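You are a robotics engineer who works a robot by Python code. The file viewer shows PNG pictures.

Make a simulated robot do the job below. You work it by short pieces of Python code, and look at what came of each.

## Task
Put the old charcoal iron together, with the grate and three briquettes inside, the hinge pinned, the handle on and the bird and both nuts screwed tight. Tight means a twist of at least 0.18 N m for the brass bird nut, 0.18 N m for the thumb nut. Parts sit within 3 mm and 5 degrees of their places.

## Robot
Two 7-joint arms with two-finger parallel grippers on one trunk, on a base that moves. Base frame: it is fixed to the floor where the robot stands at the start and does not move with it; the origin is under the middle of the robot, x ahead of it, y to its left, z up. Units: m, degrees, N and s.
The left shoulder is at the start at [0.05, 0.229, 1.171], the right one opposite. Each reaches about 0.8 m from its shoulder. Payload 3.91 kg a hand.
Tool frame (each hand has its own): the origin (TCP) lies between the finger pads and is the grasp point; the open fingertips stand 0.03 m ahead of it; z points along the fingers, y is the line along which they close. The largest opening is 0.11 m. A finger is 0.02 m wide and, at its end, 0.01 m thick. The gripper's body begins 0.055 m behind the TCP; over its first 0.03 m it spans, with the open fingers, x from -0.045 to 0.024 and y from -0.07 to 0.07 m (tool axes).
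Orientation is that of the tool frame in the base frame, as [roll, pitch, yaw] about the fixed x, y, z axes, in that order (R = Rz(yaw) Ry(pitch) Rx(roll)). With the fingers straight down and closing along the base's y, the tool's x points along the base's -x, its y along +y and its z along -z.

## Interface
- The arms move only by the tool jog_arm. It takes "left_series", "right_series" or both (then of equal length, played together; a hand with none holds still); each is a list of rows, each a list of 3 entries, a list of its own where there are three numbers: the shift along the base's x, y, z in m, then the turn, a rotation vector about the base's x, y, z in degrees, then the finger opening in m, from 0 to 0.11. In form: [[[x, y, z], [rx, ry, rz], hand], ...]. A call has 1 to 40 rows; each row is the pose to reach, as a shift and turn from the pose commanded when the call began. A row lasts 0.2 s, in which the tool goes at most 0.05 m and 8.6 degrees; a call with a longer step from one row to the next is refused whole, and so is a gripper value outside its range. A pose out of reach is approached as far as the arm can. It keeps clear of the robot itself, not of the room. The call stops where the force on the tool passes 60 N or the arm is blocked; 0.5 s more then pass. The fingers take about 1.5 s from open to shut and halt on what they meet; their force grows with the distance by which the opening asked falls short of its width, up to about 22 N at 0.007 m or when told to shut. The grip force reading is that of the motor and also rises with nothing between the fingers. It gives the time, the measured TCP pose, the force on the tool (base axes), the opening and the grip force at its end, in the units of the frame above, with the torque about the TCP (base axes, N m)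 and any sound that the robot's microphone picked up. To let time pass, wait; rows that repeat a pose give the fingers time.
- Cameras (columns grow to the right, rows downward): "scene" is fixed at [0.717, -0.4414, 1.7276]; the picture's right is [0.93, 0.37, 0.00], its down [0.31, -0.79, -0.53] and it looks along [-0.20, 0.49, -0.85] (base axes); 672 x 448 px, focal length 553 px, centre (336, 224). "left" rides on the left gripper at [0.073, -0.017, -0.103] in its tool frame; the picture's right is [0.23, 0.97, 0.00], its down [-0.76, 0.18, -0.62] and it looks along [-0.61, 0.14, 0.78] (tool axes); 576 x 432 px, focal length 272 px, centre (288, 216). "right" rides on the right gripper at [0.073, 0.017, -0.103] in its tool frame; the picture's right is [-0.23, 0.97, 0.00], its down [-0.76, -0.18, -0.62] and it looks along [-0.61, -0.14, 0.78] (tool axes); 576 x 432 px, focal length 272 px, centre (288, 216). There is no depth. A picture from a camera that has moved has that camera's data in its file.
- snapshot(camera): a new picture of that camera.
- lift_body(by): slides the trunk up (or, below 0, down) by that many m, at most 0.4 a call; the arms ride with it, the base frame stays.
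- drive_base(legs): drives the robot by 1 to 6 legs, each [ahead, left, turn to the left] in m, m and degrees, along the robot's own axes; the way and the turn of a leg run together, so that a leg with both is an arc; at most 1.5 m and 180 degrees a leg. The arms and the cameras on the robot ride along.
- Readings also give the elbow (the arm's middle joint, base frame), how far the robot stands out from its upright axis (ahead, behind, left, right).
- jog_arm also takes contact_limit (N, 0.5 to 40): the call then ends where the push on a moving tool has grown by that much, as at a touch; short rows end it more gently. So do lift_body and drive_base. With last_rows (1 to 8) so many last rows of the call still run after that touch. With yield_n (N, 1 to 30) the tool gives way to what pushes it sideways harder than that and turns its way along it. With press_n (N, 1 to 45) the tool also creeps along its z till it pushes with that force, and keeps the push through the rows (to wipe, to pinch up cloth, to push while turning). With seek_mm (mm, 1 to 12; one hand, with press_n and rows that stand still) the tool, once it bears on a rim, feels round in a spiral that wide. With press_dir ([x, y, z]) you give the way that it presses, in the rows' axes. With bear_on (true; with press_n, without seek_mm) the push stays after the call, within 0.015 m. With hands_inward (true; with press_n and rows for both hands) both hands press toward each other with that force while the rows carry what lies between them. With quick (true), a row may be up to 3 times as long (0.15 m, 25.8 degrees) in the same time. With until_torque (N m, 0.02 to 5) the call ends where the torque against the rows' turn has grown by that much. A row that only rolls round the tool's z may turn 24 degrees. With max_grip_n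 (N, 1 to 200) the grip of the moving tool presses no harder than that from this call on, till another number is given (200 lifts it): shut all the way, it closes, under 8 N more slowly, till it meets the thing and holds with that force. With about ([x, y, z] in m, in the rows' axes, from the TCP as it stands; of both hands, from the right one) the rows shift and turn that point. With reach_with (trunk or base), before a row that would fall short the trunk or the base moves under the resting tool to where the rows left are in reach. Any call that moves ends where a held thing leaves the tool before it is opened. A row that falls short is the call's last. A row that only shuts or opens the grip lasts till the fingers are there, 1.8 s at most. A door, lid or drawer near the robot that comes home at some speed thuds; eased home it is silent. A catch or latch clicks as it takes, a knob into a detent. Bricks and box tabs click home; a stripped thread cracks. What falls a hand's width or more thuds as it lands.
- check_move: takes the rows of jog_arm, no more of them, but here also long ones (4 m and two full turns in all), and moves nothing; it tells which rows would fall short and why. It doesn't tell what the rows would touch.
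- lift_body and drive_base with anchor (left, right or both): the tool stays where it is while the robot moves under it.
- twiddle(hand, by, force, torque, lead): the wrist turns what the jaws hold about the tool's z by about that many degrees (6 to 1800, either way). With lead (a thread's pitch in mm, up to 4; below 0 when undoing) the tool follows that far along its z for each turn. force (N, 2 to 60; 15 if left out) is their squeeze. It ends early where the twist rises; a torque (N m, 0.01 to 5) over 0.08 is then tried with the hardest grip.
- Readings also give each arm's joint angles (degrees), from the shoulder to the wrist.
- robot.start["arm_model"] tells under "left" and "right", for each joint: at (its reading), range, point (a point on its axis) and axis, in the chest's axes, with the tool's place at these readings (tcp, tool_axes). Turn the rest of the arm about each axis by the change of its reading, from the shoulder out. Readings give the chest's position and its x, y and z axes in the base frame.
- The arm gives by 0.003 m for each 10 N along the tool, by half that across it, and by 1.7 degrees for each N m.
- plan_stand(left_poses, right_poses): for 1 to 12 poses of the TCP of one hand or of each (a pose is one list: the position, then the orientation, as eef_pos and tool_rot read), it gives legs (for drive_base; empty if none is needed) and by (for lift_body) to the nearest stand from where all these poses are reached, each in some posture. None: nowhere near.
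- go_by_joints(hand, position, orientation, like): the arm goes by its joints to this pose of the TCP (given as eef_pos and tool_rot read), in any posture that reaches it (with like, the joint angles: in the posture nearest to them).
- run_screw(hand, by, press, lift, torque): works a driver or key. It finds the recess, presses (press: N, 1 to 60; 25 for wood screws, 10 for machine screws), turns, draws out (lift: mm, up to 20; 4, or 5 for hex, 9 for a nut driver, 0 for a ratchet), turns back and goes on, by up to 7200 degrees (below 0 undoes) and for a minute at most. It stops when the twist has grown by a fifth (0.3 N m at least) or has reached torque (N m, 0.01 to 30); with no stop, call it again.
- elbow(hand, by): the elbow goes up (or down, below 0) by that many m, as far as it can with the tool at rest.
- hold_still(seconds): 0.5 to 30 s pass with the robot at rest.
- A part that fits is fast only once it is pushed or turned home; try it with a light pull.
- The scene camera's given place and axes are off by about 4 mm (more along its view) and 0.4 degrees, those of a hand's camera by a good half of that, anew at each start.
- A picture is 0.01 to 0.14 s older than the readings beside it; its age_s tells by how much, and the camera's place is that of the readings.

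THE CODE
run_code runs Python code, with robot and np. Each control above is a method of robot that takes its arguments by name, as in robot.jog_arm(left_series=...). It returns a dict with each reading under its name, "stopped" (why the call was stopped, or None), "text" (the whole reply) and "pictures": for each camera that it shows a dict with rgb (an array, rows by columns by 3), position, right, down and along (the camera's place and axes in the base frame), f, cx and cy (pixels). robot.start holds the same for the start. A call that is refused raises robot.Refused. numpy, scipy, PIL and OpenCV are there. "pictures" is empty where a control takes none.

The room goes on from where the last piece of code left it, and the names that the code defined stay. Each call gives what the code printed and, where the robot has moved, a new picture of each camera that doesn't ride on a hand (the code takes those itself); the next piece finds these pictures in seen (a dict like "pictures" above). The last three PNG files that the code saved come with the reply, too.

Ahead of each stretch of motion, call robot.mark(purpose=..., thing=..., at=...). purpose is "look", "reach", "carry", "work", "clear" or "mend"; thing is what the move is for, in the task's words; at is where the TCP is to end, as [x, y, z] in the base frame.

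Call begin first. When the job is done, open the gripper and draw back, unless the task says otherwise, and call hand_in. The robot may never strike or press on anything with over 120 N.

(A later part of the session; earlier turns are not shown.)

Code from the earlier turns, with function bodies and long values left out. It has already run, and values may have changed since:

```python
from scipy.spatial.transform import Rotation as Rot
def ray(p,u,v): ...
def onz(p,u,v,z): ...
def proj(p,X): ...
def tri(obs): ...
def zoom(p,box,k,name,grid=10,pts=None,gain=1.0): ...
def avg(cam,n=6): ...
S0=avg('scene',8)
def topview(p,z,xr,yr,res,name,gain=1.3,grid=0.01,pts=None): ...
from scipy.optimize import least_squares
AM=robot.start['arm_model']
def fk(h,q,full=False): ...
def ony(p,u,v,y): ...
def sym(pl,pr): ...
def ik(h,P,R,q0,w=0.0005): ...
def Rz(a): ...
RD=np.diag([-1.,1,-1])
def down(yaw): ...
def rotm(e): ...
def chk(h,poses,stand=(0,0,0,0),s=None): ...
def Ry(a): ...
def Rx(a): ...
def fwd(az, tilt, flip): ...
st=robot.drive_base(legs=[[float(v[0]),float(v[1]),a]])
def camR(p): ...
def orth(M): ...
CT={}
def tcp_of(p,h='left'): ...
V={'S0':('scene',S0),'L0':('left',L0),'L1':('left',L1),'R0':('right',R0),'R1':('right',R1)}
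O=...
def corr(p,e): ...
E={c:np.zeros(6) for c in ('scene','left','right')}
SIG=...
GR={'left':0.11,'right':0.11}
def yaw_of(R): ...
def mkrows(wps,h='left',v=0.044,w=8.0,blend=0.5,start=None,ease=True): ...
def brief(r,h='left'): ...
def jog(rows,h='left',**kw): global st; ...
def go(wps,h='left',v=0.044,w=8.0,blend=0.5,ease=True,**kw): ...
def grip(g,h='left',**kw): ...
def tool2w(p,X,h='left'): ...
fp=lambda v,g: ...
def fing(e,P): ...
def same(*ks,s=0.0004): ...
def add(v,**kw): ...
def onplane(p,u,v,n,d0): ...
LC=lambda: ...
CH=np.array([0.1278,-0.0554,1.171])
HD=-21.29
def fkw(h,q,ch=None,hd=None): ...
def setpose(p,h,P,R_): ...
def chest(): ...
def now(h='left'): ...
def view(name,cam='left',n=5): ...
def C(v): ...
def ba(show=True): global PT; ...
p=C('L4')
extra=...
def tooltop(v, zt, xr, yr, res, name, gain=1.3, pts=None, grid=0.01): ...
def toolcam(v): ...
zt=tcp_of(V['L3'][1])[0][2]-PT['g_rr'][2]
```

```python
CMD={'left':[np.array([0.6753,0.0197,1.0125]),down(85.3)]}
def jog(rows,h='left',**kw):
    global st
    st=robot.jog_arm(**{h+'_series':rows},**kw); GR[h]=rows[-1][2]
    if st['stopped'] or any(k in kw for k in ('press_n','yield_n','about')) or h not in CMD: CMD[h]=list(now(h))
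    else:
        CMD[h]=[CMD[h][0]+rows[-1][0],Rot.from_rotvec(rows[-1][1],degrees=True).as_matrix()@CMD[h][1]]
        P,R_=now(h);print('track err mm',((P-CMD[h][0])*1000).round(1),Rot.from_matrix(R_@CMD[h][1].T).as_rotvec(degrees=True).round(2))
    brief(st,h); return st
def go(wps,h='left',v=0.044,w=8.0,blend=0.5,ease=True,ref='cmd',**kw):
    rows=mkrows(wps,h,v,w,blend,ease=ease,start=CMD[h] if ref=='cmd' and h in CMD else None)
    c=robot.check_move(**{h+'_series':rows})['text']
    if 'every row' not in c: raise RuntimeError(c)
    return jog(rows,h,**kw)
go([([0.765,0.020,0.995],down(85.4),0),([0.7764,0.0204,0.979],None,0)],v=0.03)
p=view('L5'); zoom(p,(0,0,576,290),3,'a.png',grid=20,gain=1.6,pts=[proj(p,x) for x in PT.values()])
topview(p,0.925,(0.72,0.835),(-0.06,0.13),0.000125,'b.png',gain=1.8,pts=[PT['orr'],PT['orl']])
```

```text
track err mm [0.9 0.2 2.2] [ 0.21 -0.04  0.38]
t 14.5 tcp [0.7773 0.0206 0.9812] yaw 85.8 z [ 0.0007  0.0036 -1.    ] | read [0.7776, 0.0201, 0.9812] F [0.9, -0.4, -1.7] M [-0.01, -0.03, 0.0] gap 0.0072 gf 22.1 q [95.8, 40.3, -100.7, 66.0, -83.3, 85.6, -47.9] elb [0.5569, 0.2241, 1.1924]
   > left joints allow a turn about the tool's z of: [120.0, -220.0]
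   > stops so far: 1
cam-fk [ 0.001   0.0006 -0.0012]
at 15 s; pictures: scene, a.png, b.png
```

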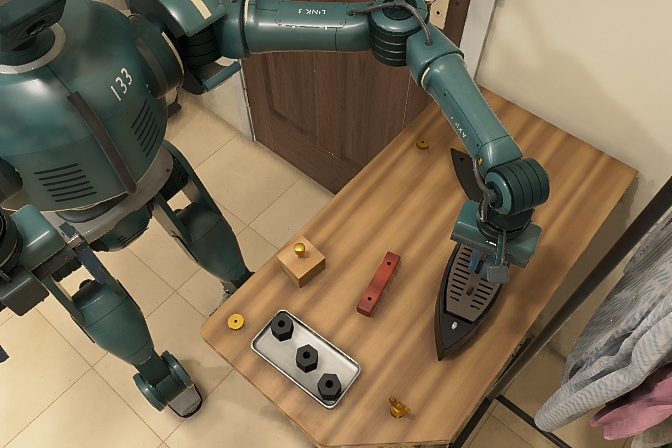

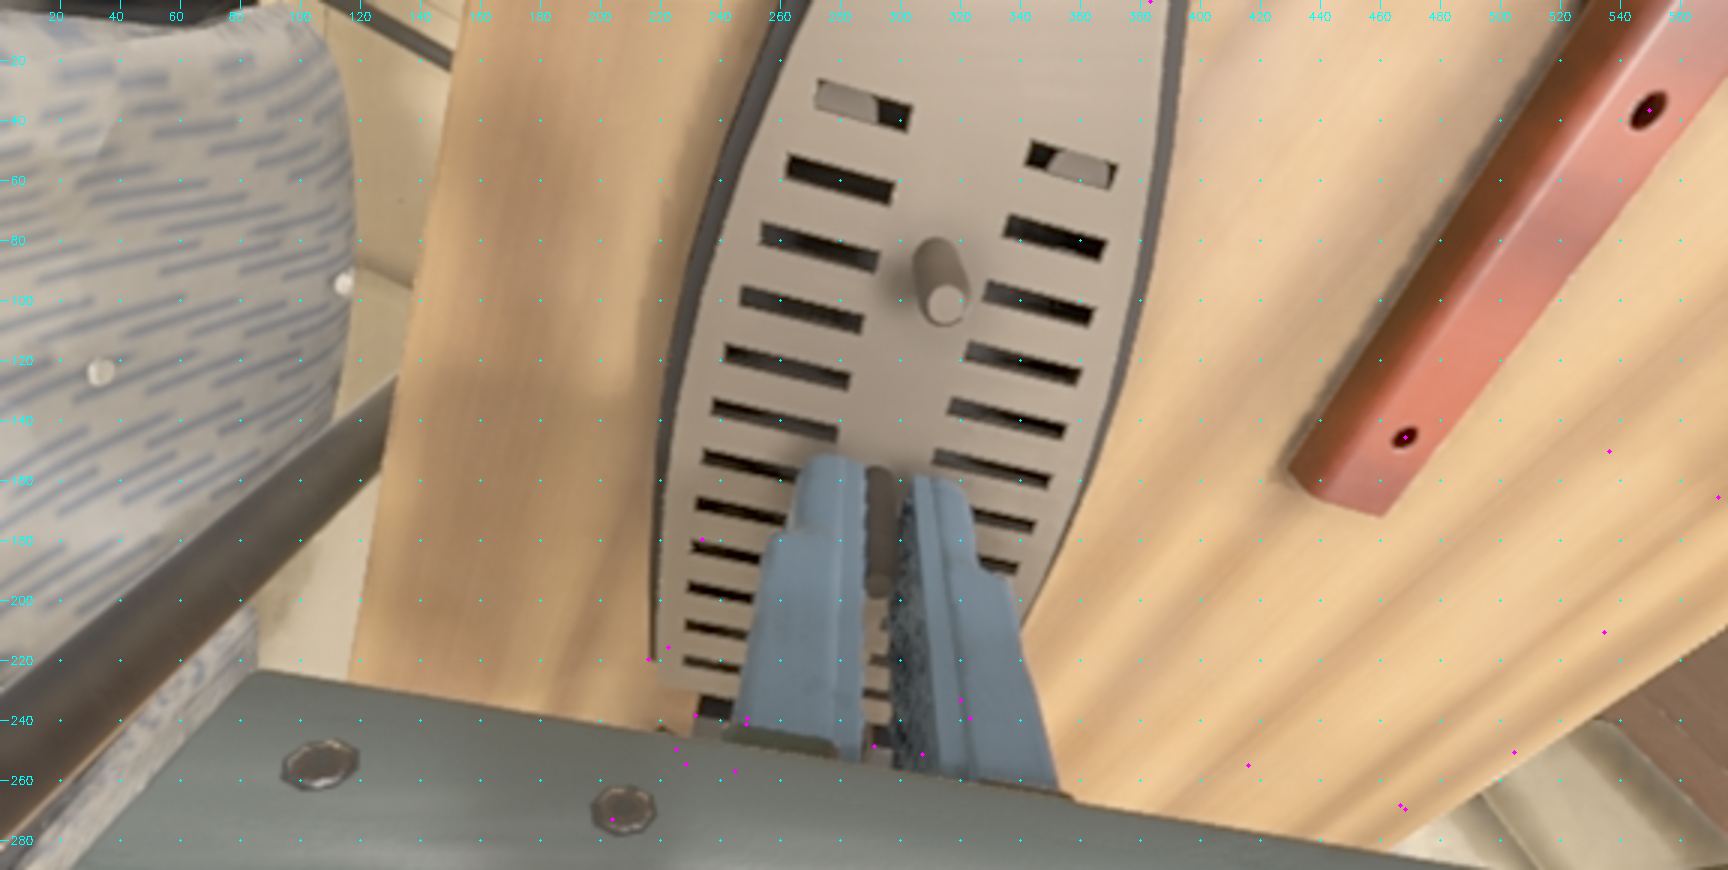

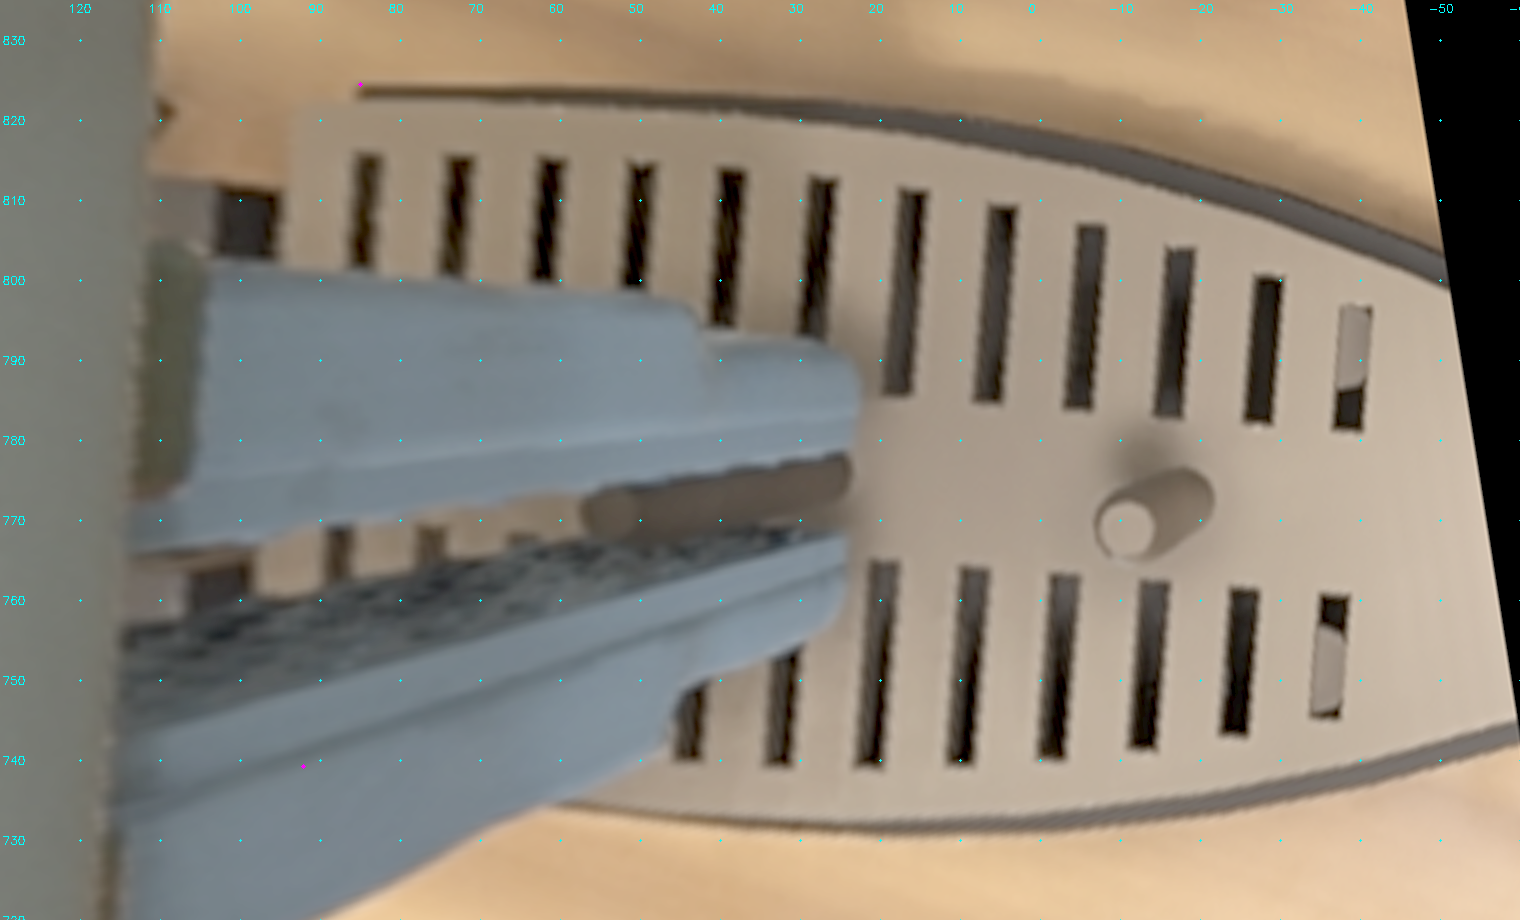

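```python
go([([0.7763,0.0204,0.977],down(85.4),0),([0.7763,0.0204,0.9235],None,0)],v=0.006,ref='now',contact_limit=4)
p=view('L6'); zoom(p,(0,0,576,290),3,'a.png',grid=20,gain=1.6,pts=[proj(p,x) for x in PT.values()])
```

```text
t 16.2 tcp [0.775  0.0208 0.9615] yaw 85.3 z [-0.0046 -0.0052 -1.    ] | read [0.7757, 0.0213, 0.9613] F [-0.4, -0.6, -1.9] M [0.05, -0.03, 0.02] gap 0.0072 gf 22.0 q [93.7, 40.7, -100.7, 66.5, -83.7, 83.5, -48.2] elb [0.5566, 0.2222, 1.1814]
   > left joints allow a turn about the tool's z of: [120.0, -220.0]
   > stops so far: 1
   > stopped in row 6 (left hand): the force on the tool changed by as much as was asked; the commanded pose now lies on the row's line, as far along as the tool got
cam-fk [-0.0006  0.0005 -0.0006]
at 16 s; pictures: scene, a.png
```

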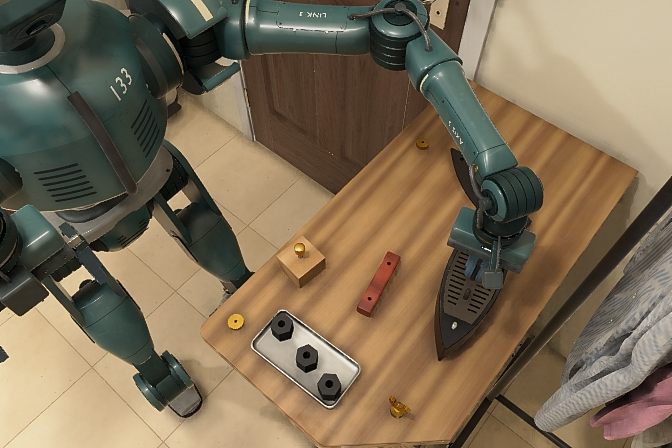

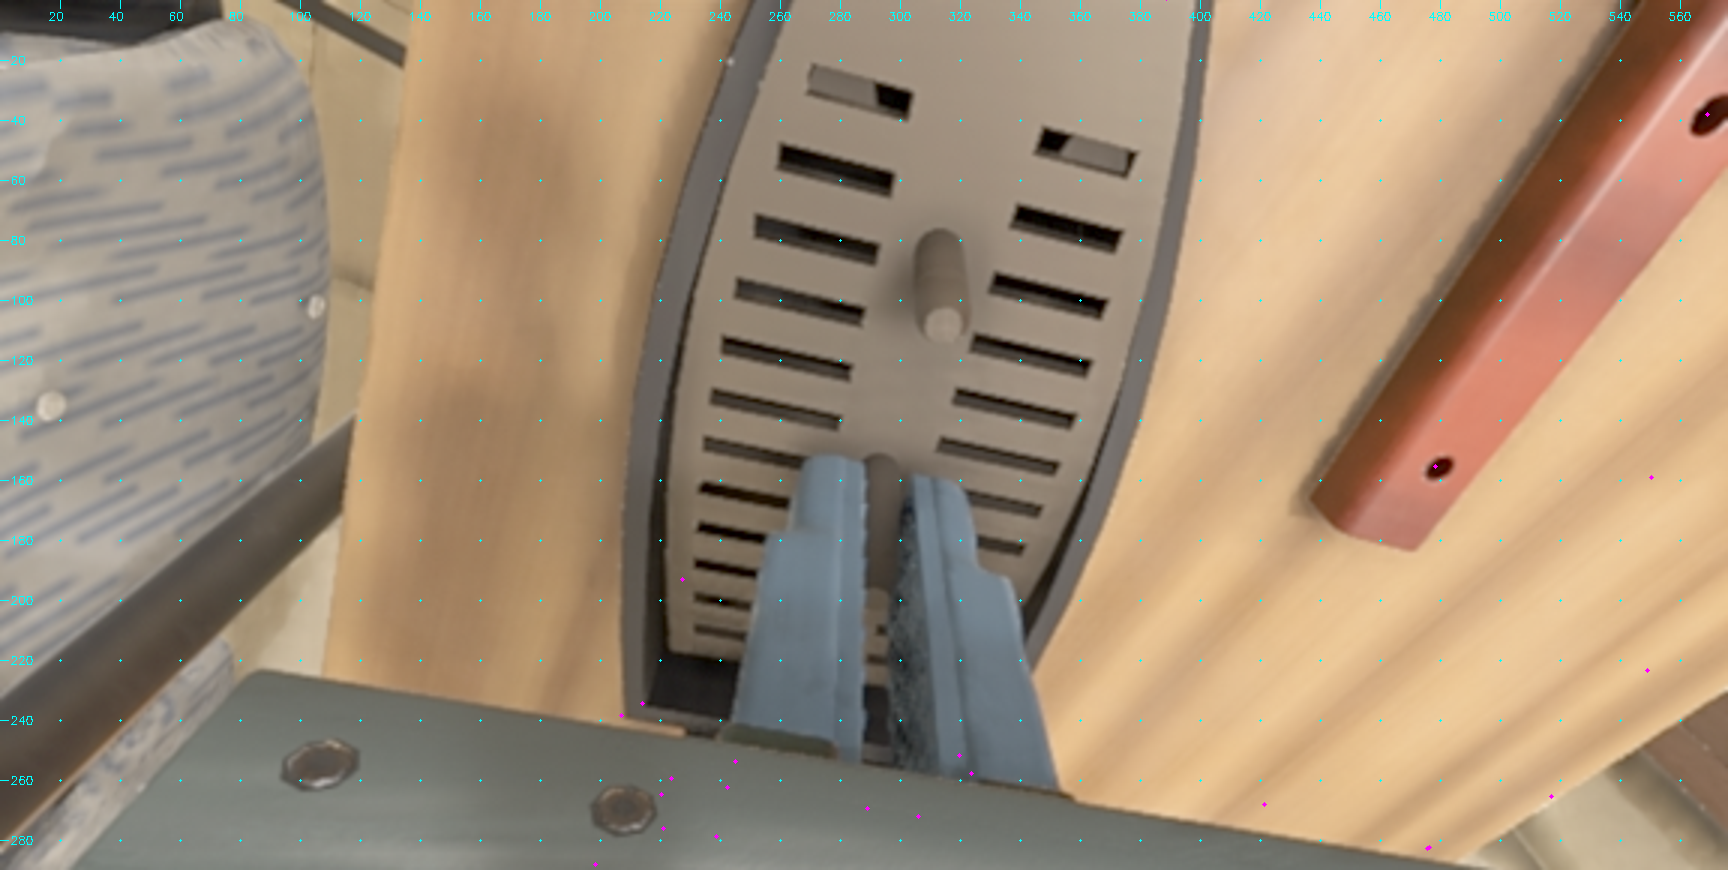

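```python
from scipy.ndimage import map_coordinates,gaussian_filter
def gray(p,s=0): 
    g=p['rgb'].astype(float).mean(2); return gaussian_filter(g,s) if s else g
def samp(g,uv): return map_coordinates(g,[uv[:,1]-0.5,uv[:,0]-0.5],order=1,mode='nearest')
def align(cA,XA,cB,x0=np.zeros(6),piv=np.zeros(3),free=range(6),sig=(3,1.5,0.7)):
    x=np.array(x0,float);free=list(free)
    for s_ in sig:
        a=samp(gray(cA,s_),proj(cA,XA));a=(a-a.mean())/a.std();gB=gray(cB,s_)
        B=np.c_[np.ones(len(XA)),XA[:,:2]-XA[:,:2].mean(0)]
        def f(y):
            z=x.copy();z[free]=y
            b=samp(gB,proj(cB,Rot.from_rotvec(z[3:]).apply(XA-piv)+piv+z[:3]))
            M=np.c_[B,B*b[:,None]]; return M@np.linalg.lstsq(M,a,rcond=None)[0]-a
        r=least_squares(lambda y:f(y-1),x[free]+1,x_scale=np.r_[[.001]*3,[.01]*3][free],diff_step=1e-4,loss='soft_l1',f_scale=0.5); x[free]=r.x-1
    return x,np.sqrt(np.mean(r.fun**2))
gx,gy=np.meshgrid(np.arange(-0.055,0.058,0.0007),np.arange(-0.035,0.035,0.0007),indexing='ij')
mk=((gx<0.012)|(gy<-0.021))&(abs(gy)>0.008)&~((gx>-0.006)&(gy>-0.02)&(gy<0.026))&(abs(gy)<0.036-np.maximum(0,-gx)**2*2.6)
GX=np.c_[gx[mk],gy[mk],np.full(mk.sum(),-zt)]
xg,e=align(toolcam('L5'),GX,toolcam('L6'),[-0.003,0,0,0,0.12,0],np.array([0,0,-zt]));print(xg[:3],np.degrees(xg[3:]),e)
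def grate_w(v,xg,X):
    Y=Rot.from_rotvec(xg[3:]).apply(np.array(X,float))+[0,0,-zt]+xg[:3]
    return tool2w(V[v][1],Y@RD)
GC=[[0.0623,0.0369,0],[0.0623,-0.0373,0],[-0.0807,0.0219,0],[-0.0807,-0.0213,0],[0,0,0]]
print(grate_w('L6',xg,GC));print(np.array([PT[k] for k in('irl','irr','ifl','ifr')]))
s=view('S1','scene');zoom(s,(425,235,515,365),10,'a.png',gain=1.8,pts=[proj(s,PT[k]) for k in('irl','irr','ifl','ifr','noseb','studtop')])
topview(p,0.925,(0.72,0.835),(-0.06,0.13),0.000125,'b.png',gain=1.8,pts=[PT['orr'],PT['irr']])
```

```text
[-0.0033 -0.      0.0005] [0.1151 8.9692 0.9107] 0.20503269948746064
[[ 0.7417  0.081   0.9096]
 [ 0.8158  0.0762  0.909 ]
 [ 0.7476 -0.0608  0.9325]
 [ 0.7907 -0.0636  0.9322]
 [ 0.7746  0.0173  0.9194]]
[[ 0.7435  0.0864  0.925 ]
 [ 0.8197  0.0806  0.9249]
 [ 0.7478 -0.059   0.9251]
 [ 0.7912 -0.063   0.9248]]
at 16 s; pictures: a.png, b.png
```

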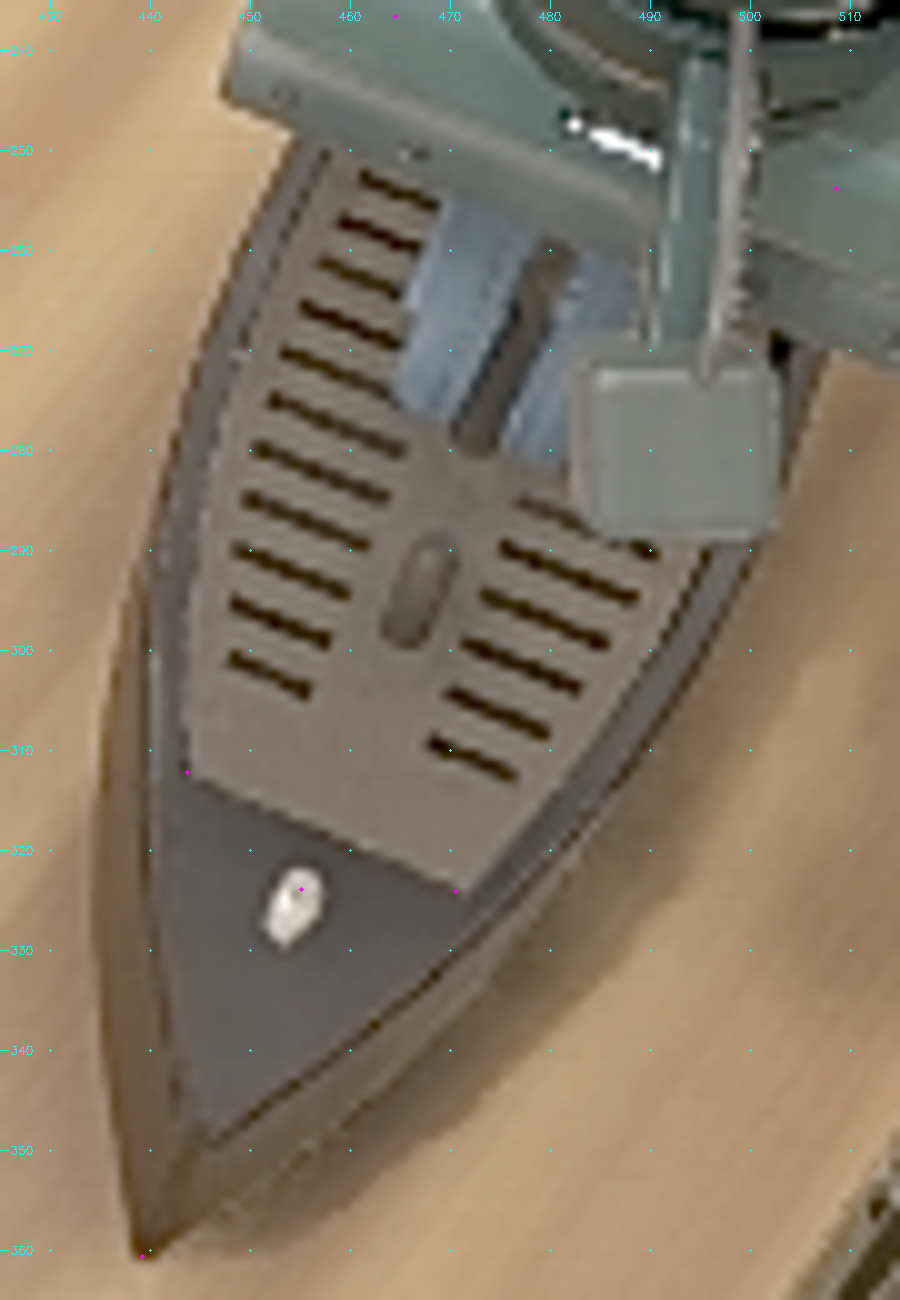

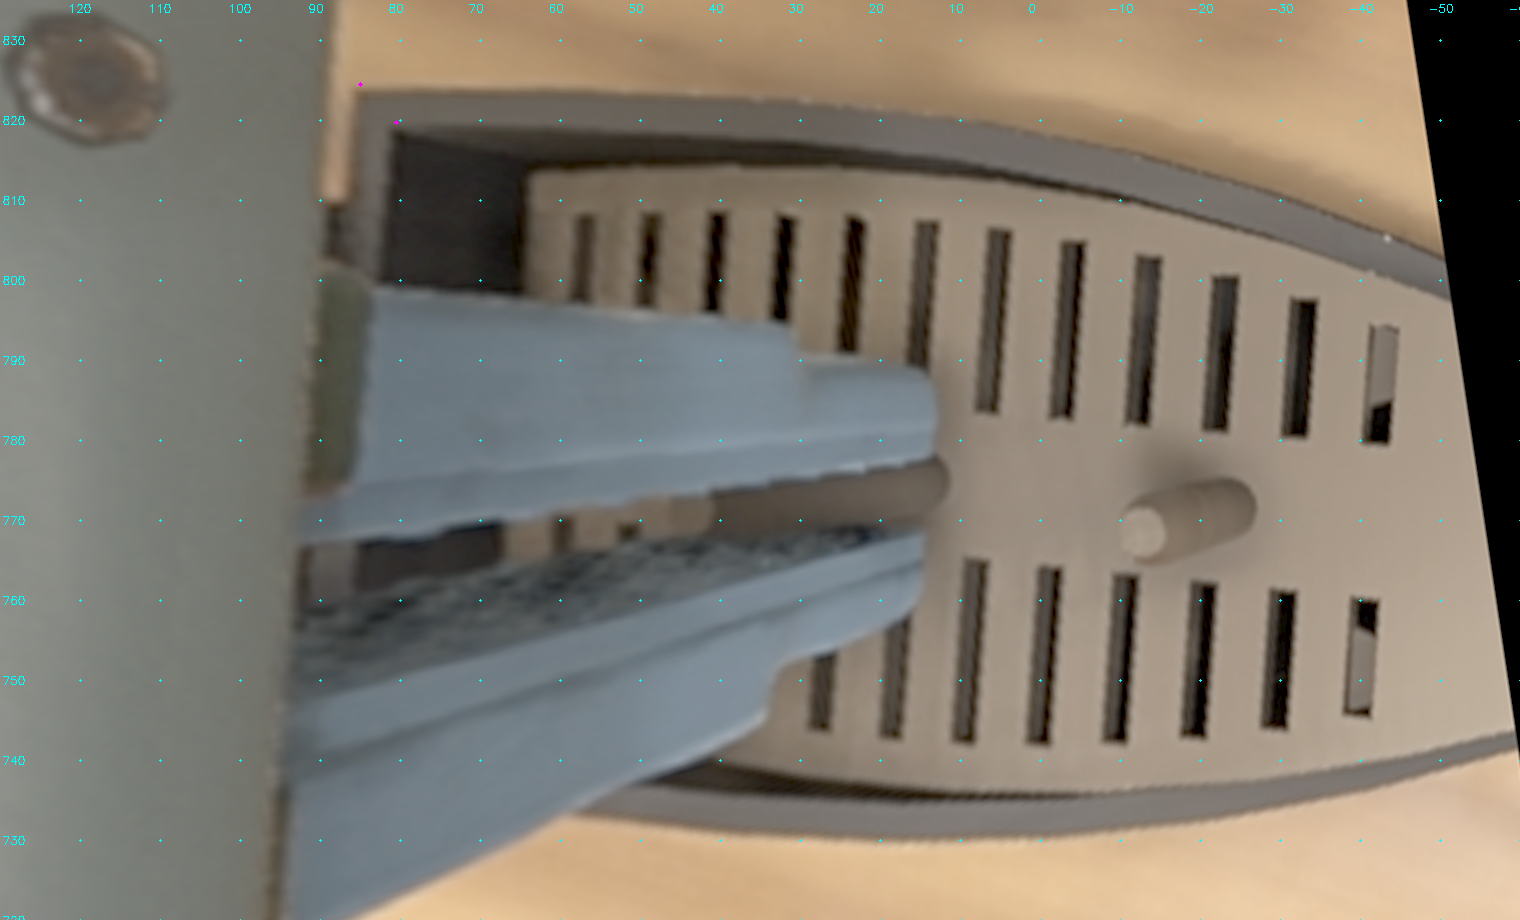

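```python
def tool_for_grate(org,yaw,pitch,xg):
    Rg=Rz(yaw)@Ry(pitch); Rp=Rg@Rot.from_rotvec(xg[3:]).as_matrix().T
    return (np.array(org)-Rp@(np.array([0,0,-zt])+xg[:3]),Rp@RD,0)
w=[tool_for_grate([0.7757,0.0212,0.9197],85.4,9.2,xg),tool_for_grate([0.7757,0.0212,0.907],85.4,6,xg),tool_for_grate([0.7757,0.0208,0.893],85.4,0.5,xg)]
print([x[0] for x in w])
robot.mark(purpose='mend',thing='grate',at=w[-1][0].tolist())
go(w,v=0.004,w=2,ref='now',blend=0,contact_limit=4)
p=view('L7'); zoom(p,(0,0,576,290),3,'a.png',grid=20,gain=1.6,pts=[proj(p,x) for x in PT.values()])
xg2,e=align(toolcam('L5'),GX,toolcam('L7'),xg,np.array([0,0,-zt]));print(xg2[:3],np.degrees(xg2[3:]),e);print(grate_w('L7',xg2,GC))
```

```text
[array([0.7759, 0.0246, 0.9619]), array([0.7757, 0.0223, 0.9493]), array([0.7754, 0.0178, 0.9352])]
track err mm [-0.1  0.2 -0.5] [-0.02 -0.27 -0.04]
t 18.3 tcp [0.7752 0.018  0.9347] yaw 84.4 z [ 0.0198  0.1461 -0.9891] | read [0.7751, 0.0175, 0.9345] F [0.1, -0.1, -1.9] M [0.02, -0.01, 0.01] gap 0.0072 gf 22.0 q [92.4, 35.9, -104.5, 64.4, -88.9, 84.7, -45.8] elb [0.563, 0.2023, 1.1767]
   > left joints allow a turn about the tool's z of: [120.0, -210.0]
   > stops so far: 1
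cam-fk [ 0.0006 -0.0011 -0.001 ]
[-0.0032 -0.0001  0.0004] [0.1019 8.8907 0.8507] 0.35436557580528205
[[ 0.7442  0.0862  0.8918]
 [ 0.8181  0.0801  0.8922]
 [ 0.7474 -0.0576  0.893 ]
 [ 0.7905 -0.0611  0.8932]
 [ 0.7759  0.0211  0.8925]]
at 18 s; pictures: scene, a.png
```

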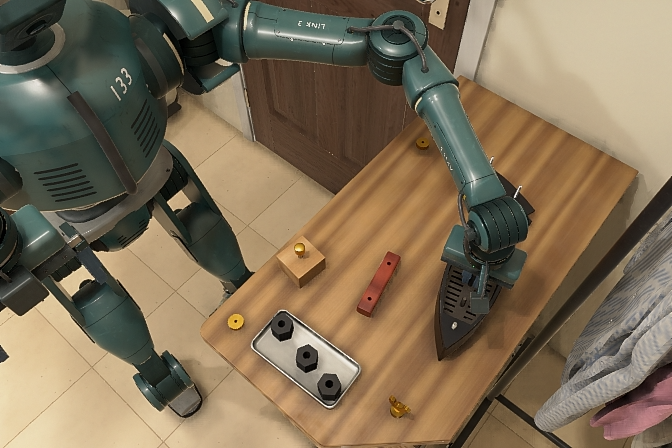

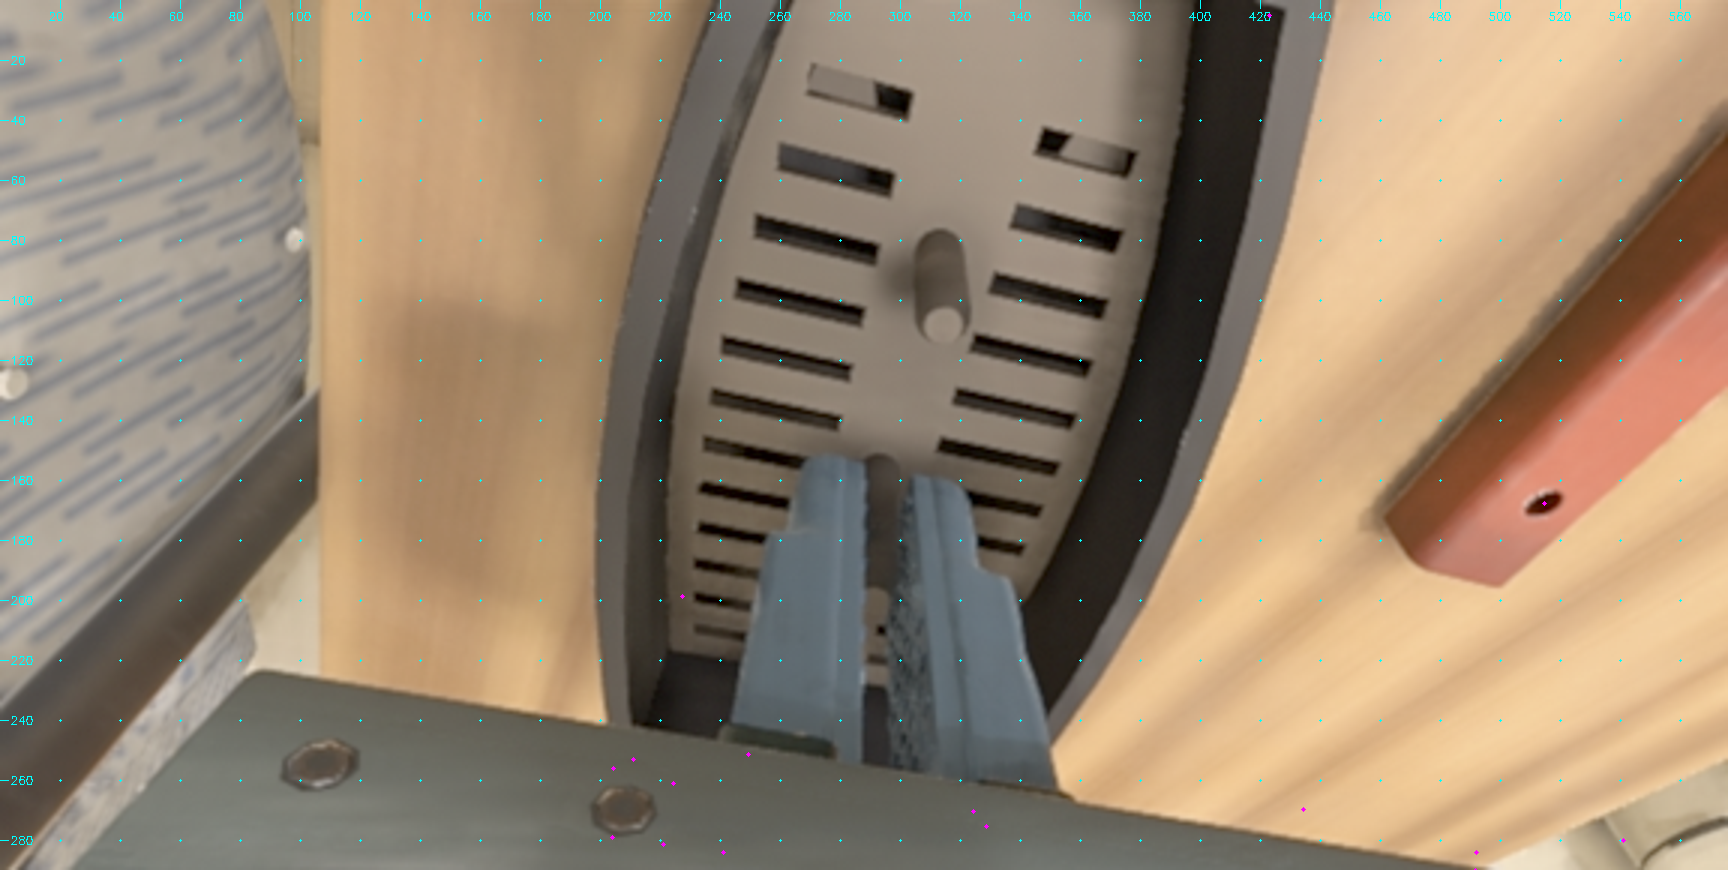

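```python
w=[tool_for_grate([0.7759,0.0209,0.877],85.4,0.0,xg2)]
robot.mark(purpose='carry',thing='grate',at=[0.7755,0.0175,0.924])
go(w,v=0.003,w=2,ref='now',blend=0,contact_limit=5)
p=view('L8'); zoom(p,(0,0,576,290),3,'a.png',grid=20,gain=1.6,pts=[proj(p,x) for x in PT.values()])
xg2,e=align(toolcam('L5'),GX,toolcam('L8'),xg,np.array([0,0,-zt]));print(xg2[:3],np.degrees(xg2[3:]),e);print(grate_w('L8',xg2,GC))
topview(C('S0'),0.8973,(0.485,0.65),(-0.25,-0.13),0.000125,'b.png',gain=1.5,pts=[PT['b1'],PT['b2'],PT['b3']])
topview(C('L1'),0.8973,(0.485,0.65),(-0.25,-0.13),0.000125,'c.png',gain=1.5,pts=[PT['b1'],PT['b2'],PT['b3']])
```

```text
t 20.2 tcp [0.7763 0.0178 0.9234] yaw 84.6 z [ 0.0159  0.1566 -0.9875] | read [0.7757, 0.0174, 0.9229] F [-0.4, 2.4, -2.4] M [0.07, 0.04, 0.01] gap 0.0072 gf 22.2 q [91.2, 35.0, -104.8, 63.0, -89.3, 84.1, -46.0] elb [0.5617, 0.1955, 1.1709]
   > left joints allow a turn about the tool's z of: [120.0, -210.0]
   > stops so far: 1
   > stopped in row 7 (left hand): the force on the tool changed by as much as was asked; the commanded pose now lies on the row's line, as far along as the tool got
cam-fk [-0.0011 -0.0019 -0.0013]
[-0.0032 -0.0001  0.0006] [0.0828 9.1071 0.8941] 0.43520059040351283
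[[ 0.7449  0.0862  0.8813]
 [ 0.8189  0.0803  0.8814]
 [ 0.7486 -0.0576  0.8814]
 [ 0.7916 -0.061   0.8815]
 [ 0.7768  0.0211  0.8814]]
at 20 s; pictures: scene, a.png, b.png, c.png
```

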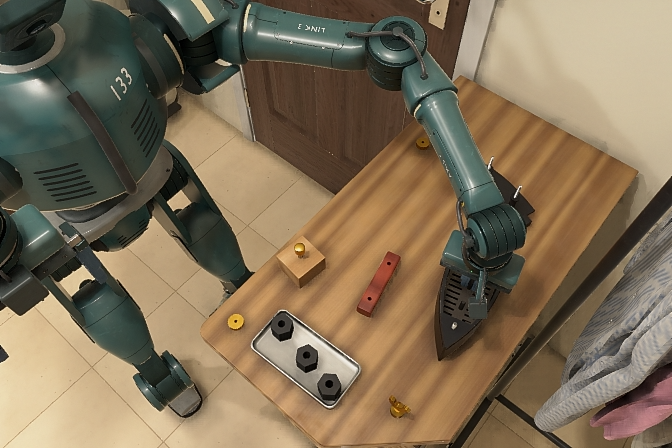

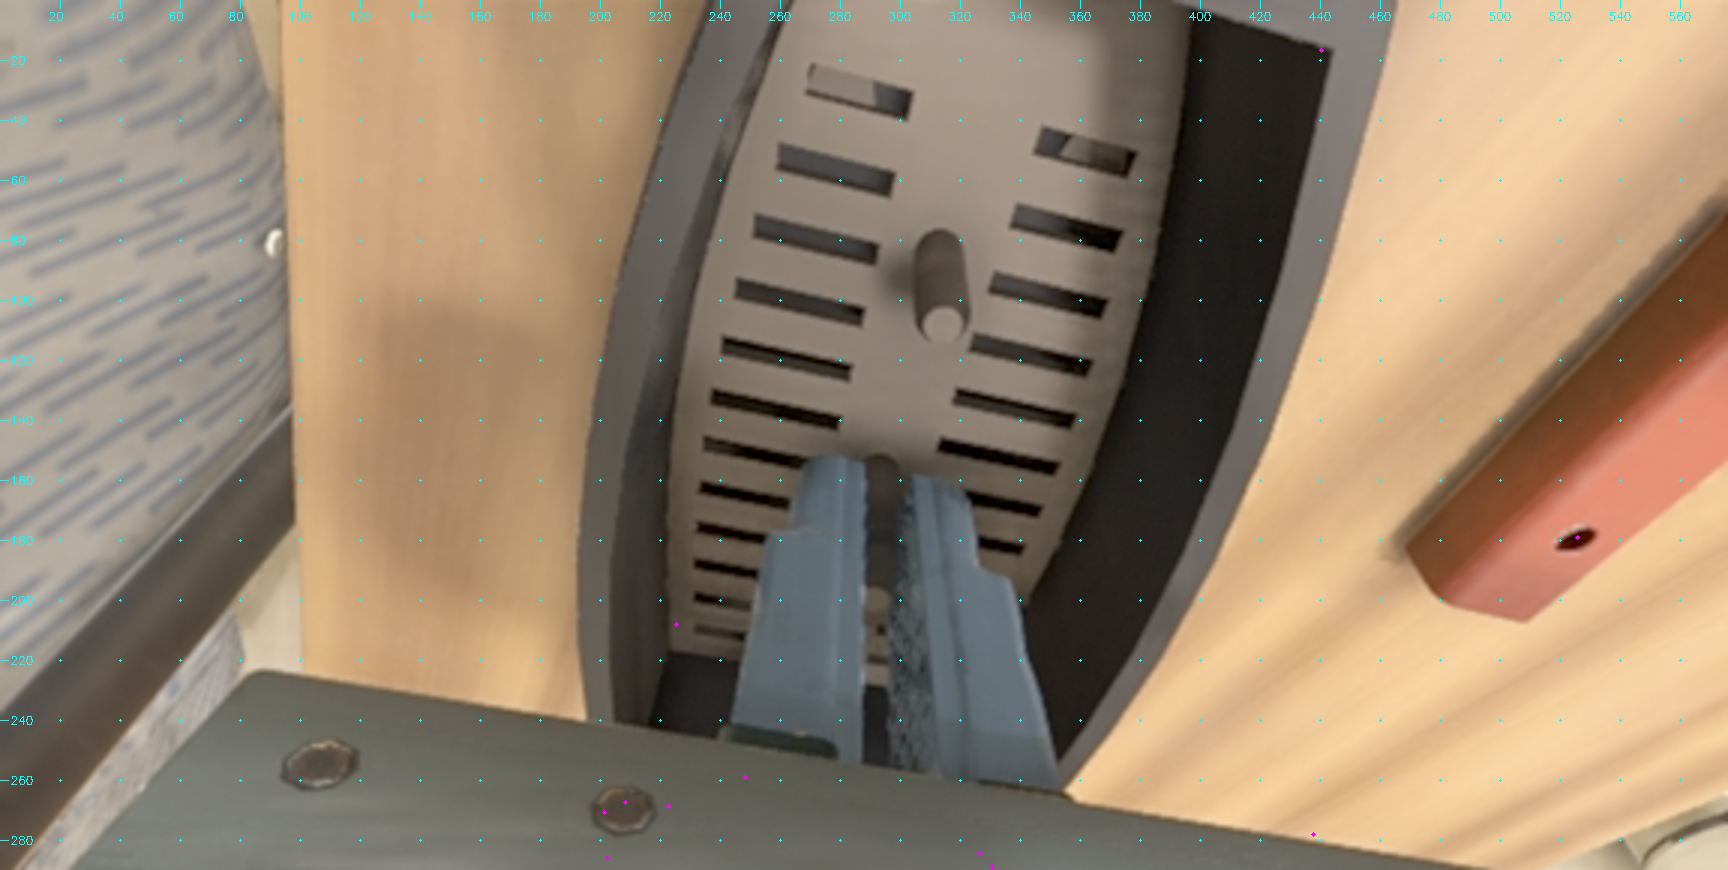

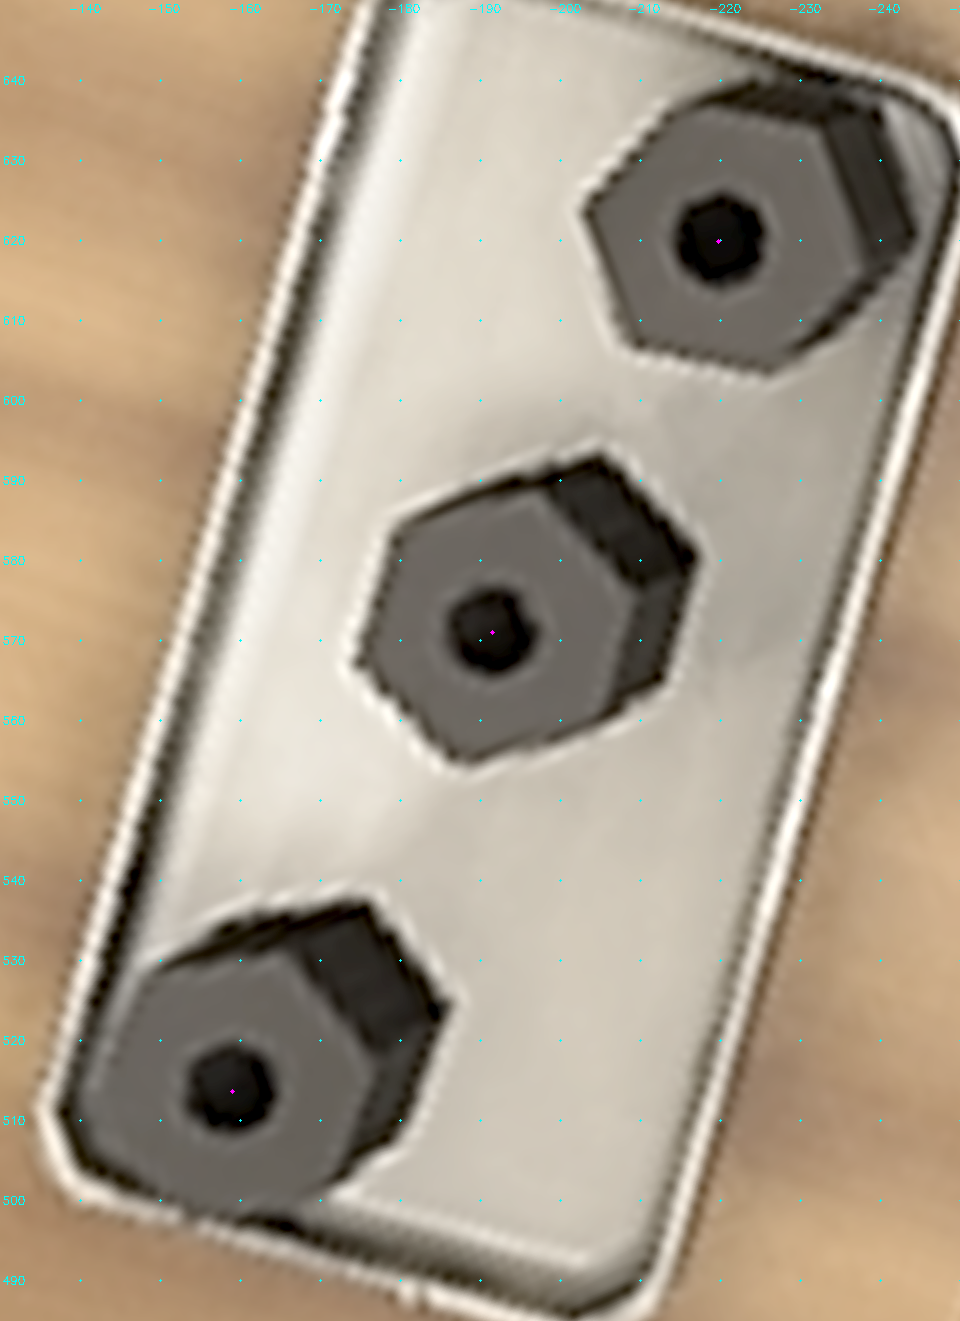

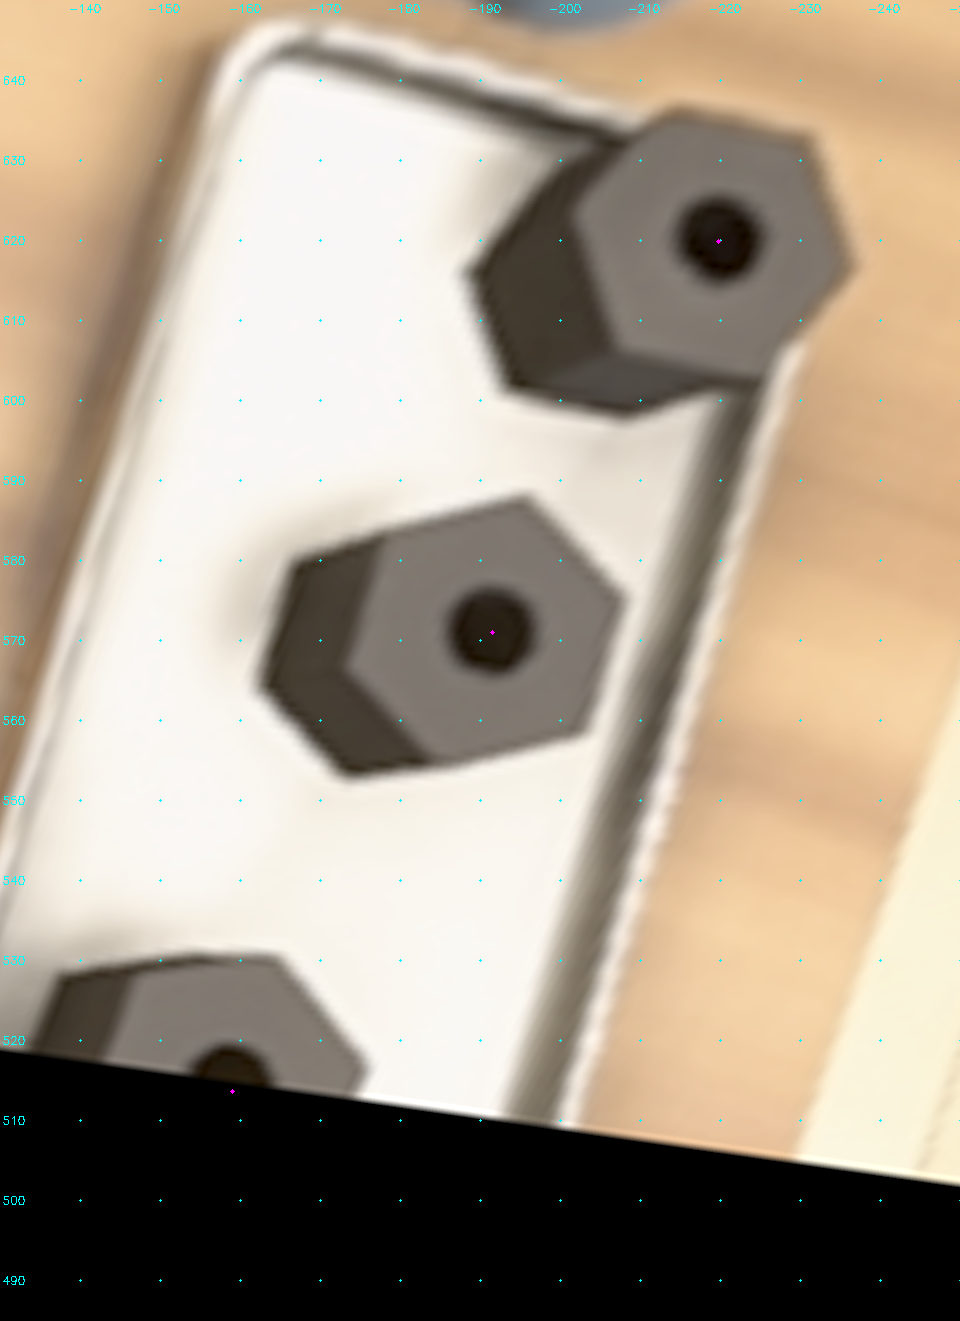

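```python
robot.mark(purpose='clear',thing='grate',at=[0.75,-0.03,0.995])
grip(0.024)
go([([0.776,0.016,0.975],down(85),0.03),([0.75,-0.03,0.995],down(84),0.045)],v=0.035)
p=view('L9'); 
ax=np.array([np.cos(np.radians(85.3)),np.sin(np.radians(85.3)),0])
PEG={'r':np.array([0.7763,0.0208,0.9072])+0.041*ax,'m':np.array([0.7763,0.0208,0.9186]),'f':np.array([0.7763,0.0208,0.9072])-0.041*ax}
zoom(p,(130,0,370,250),6,'a.png',gain=1.7,pts=[proj(p,x) for x in list(PT.values())+list(PEG.values())])
zoom(p,(400,60,560,220),6,'b.png',gain=1.2,pts=[proj(p,x) for x in list(PT.values())])
```

```text
track err mm [-0.4 -1.8  0. ] [ 0.   -0.02 -0.1 ]
t 20.8 tcp [0.7759 0.016  0.9235] yaw 84.5 z [ 0.0165  0.1566 -0.9875] | read [0.7756, 0.0149, 0.9235] F [-0.6, -0.6, -0.5] M [0.02, -0.01, -0.02] gap 0.0245 gf 0.1 q [91.2, 34.8, -104.8, 63.0, -89.3, 84.1, -45.9] elb [0.5643, 0.1933, 1.1732]
   > left joints allow a turn about the tool's z of: [120.0, -210.0]
   > stops so far: 1
track err mm [-0.6 -0.4 -1.1] [0.   0.26 0.15]
t 22.2 tcp [ 0.7494 -0.0304  0.9939] yaw 84.2 z [-0.0045  0.0001 -1.    ] | read [0.7498, -0.0306, 0.9937] F [0.2, -0.4, 0.8] M [-0.02, -0.03, 0.0] gap 0.0447 gf 0.1 q [96.3, 36.5, -98.6, 70.4, -83.4, 87.3, -41.2] elb [0.56, 0.2029, 1.194]
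   > left joints allow a turn about the tool's z of: [130.0, -210.0]
   > stops so far: 1
cam-fk [ 0.     -0.0013  0.0002]
at 22 s; pictures: scene, a.png, b.png
```

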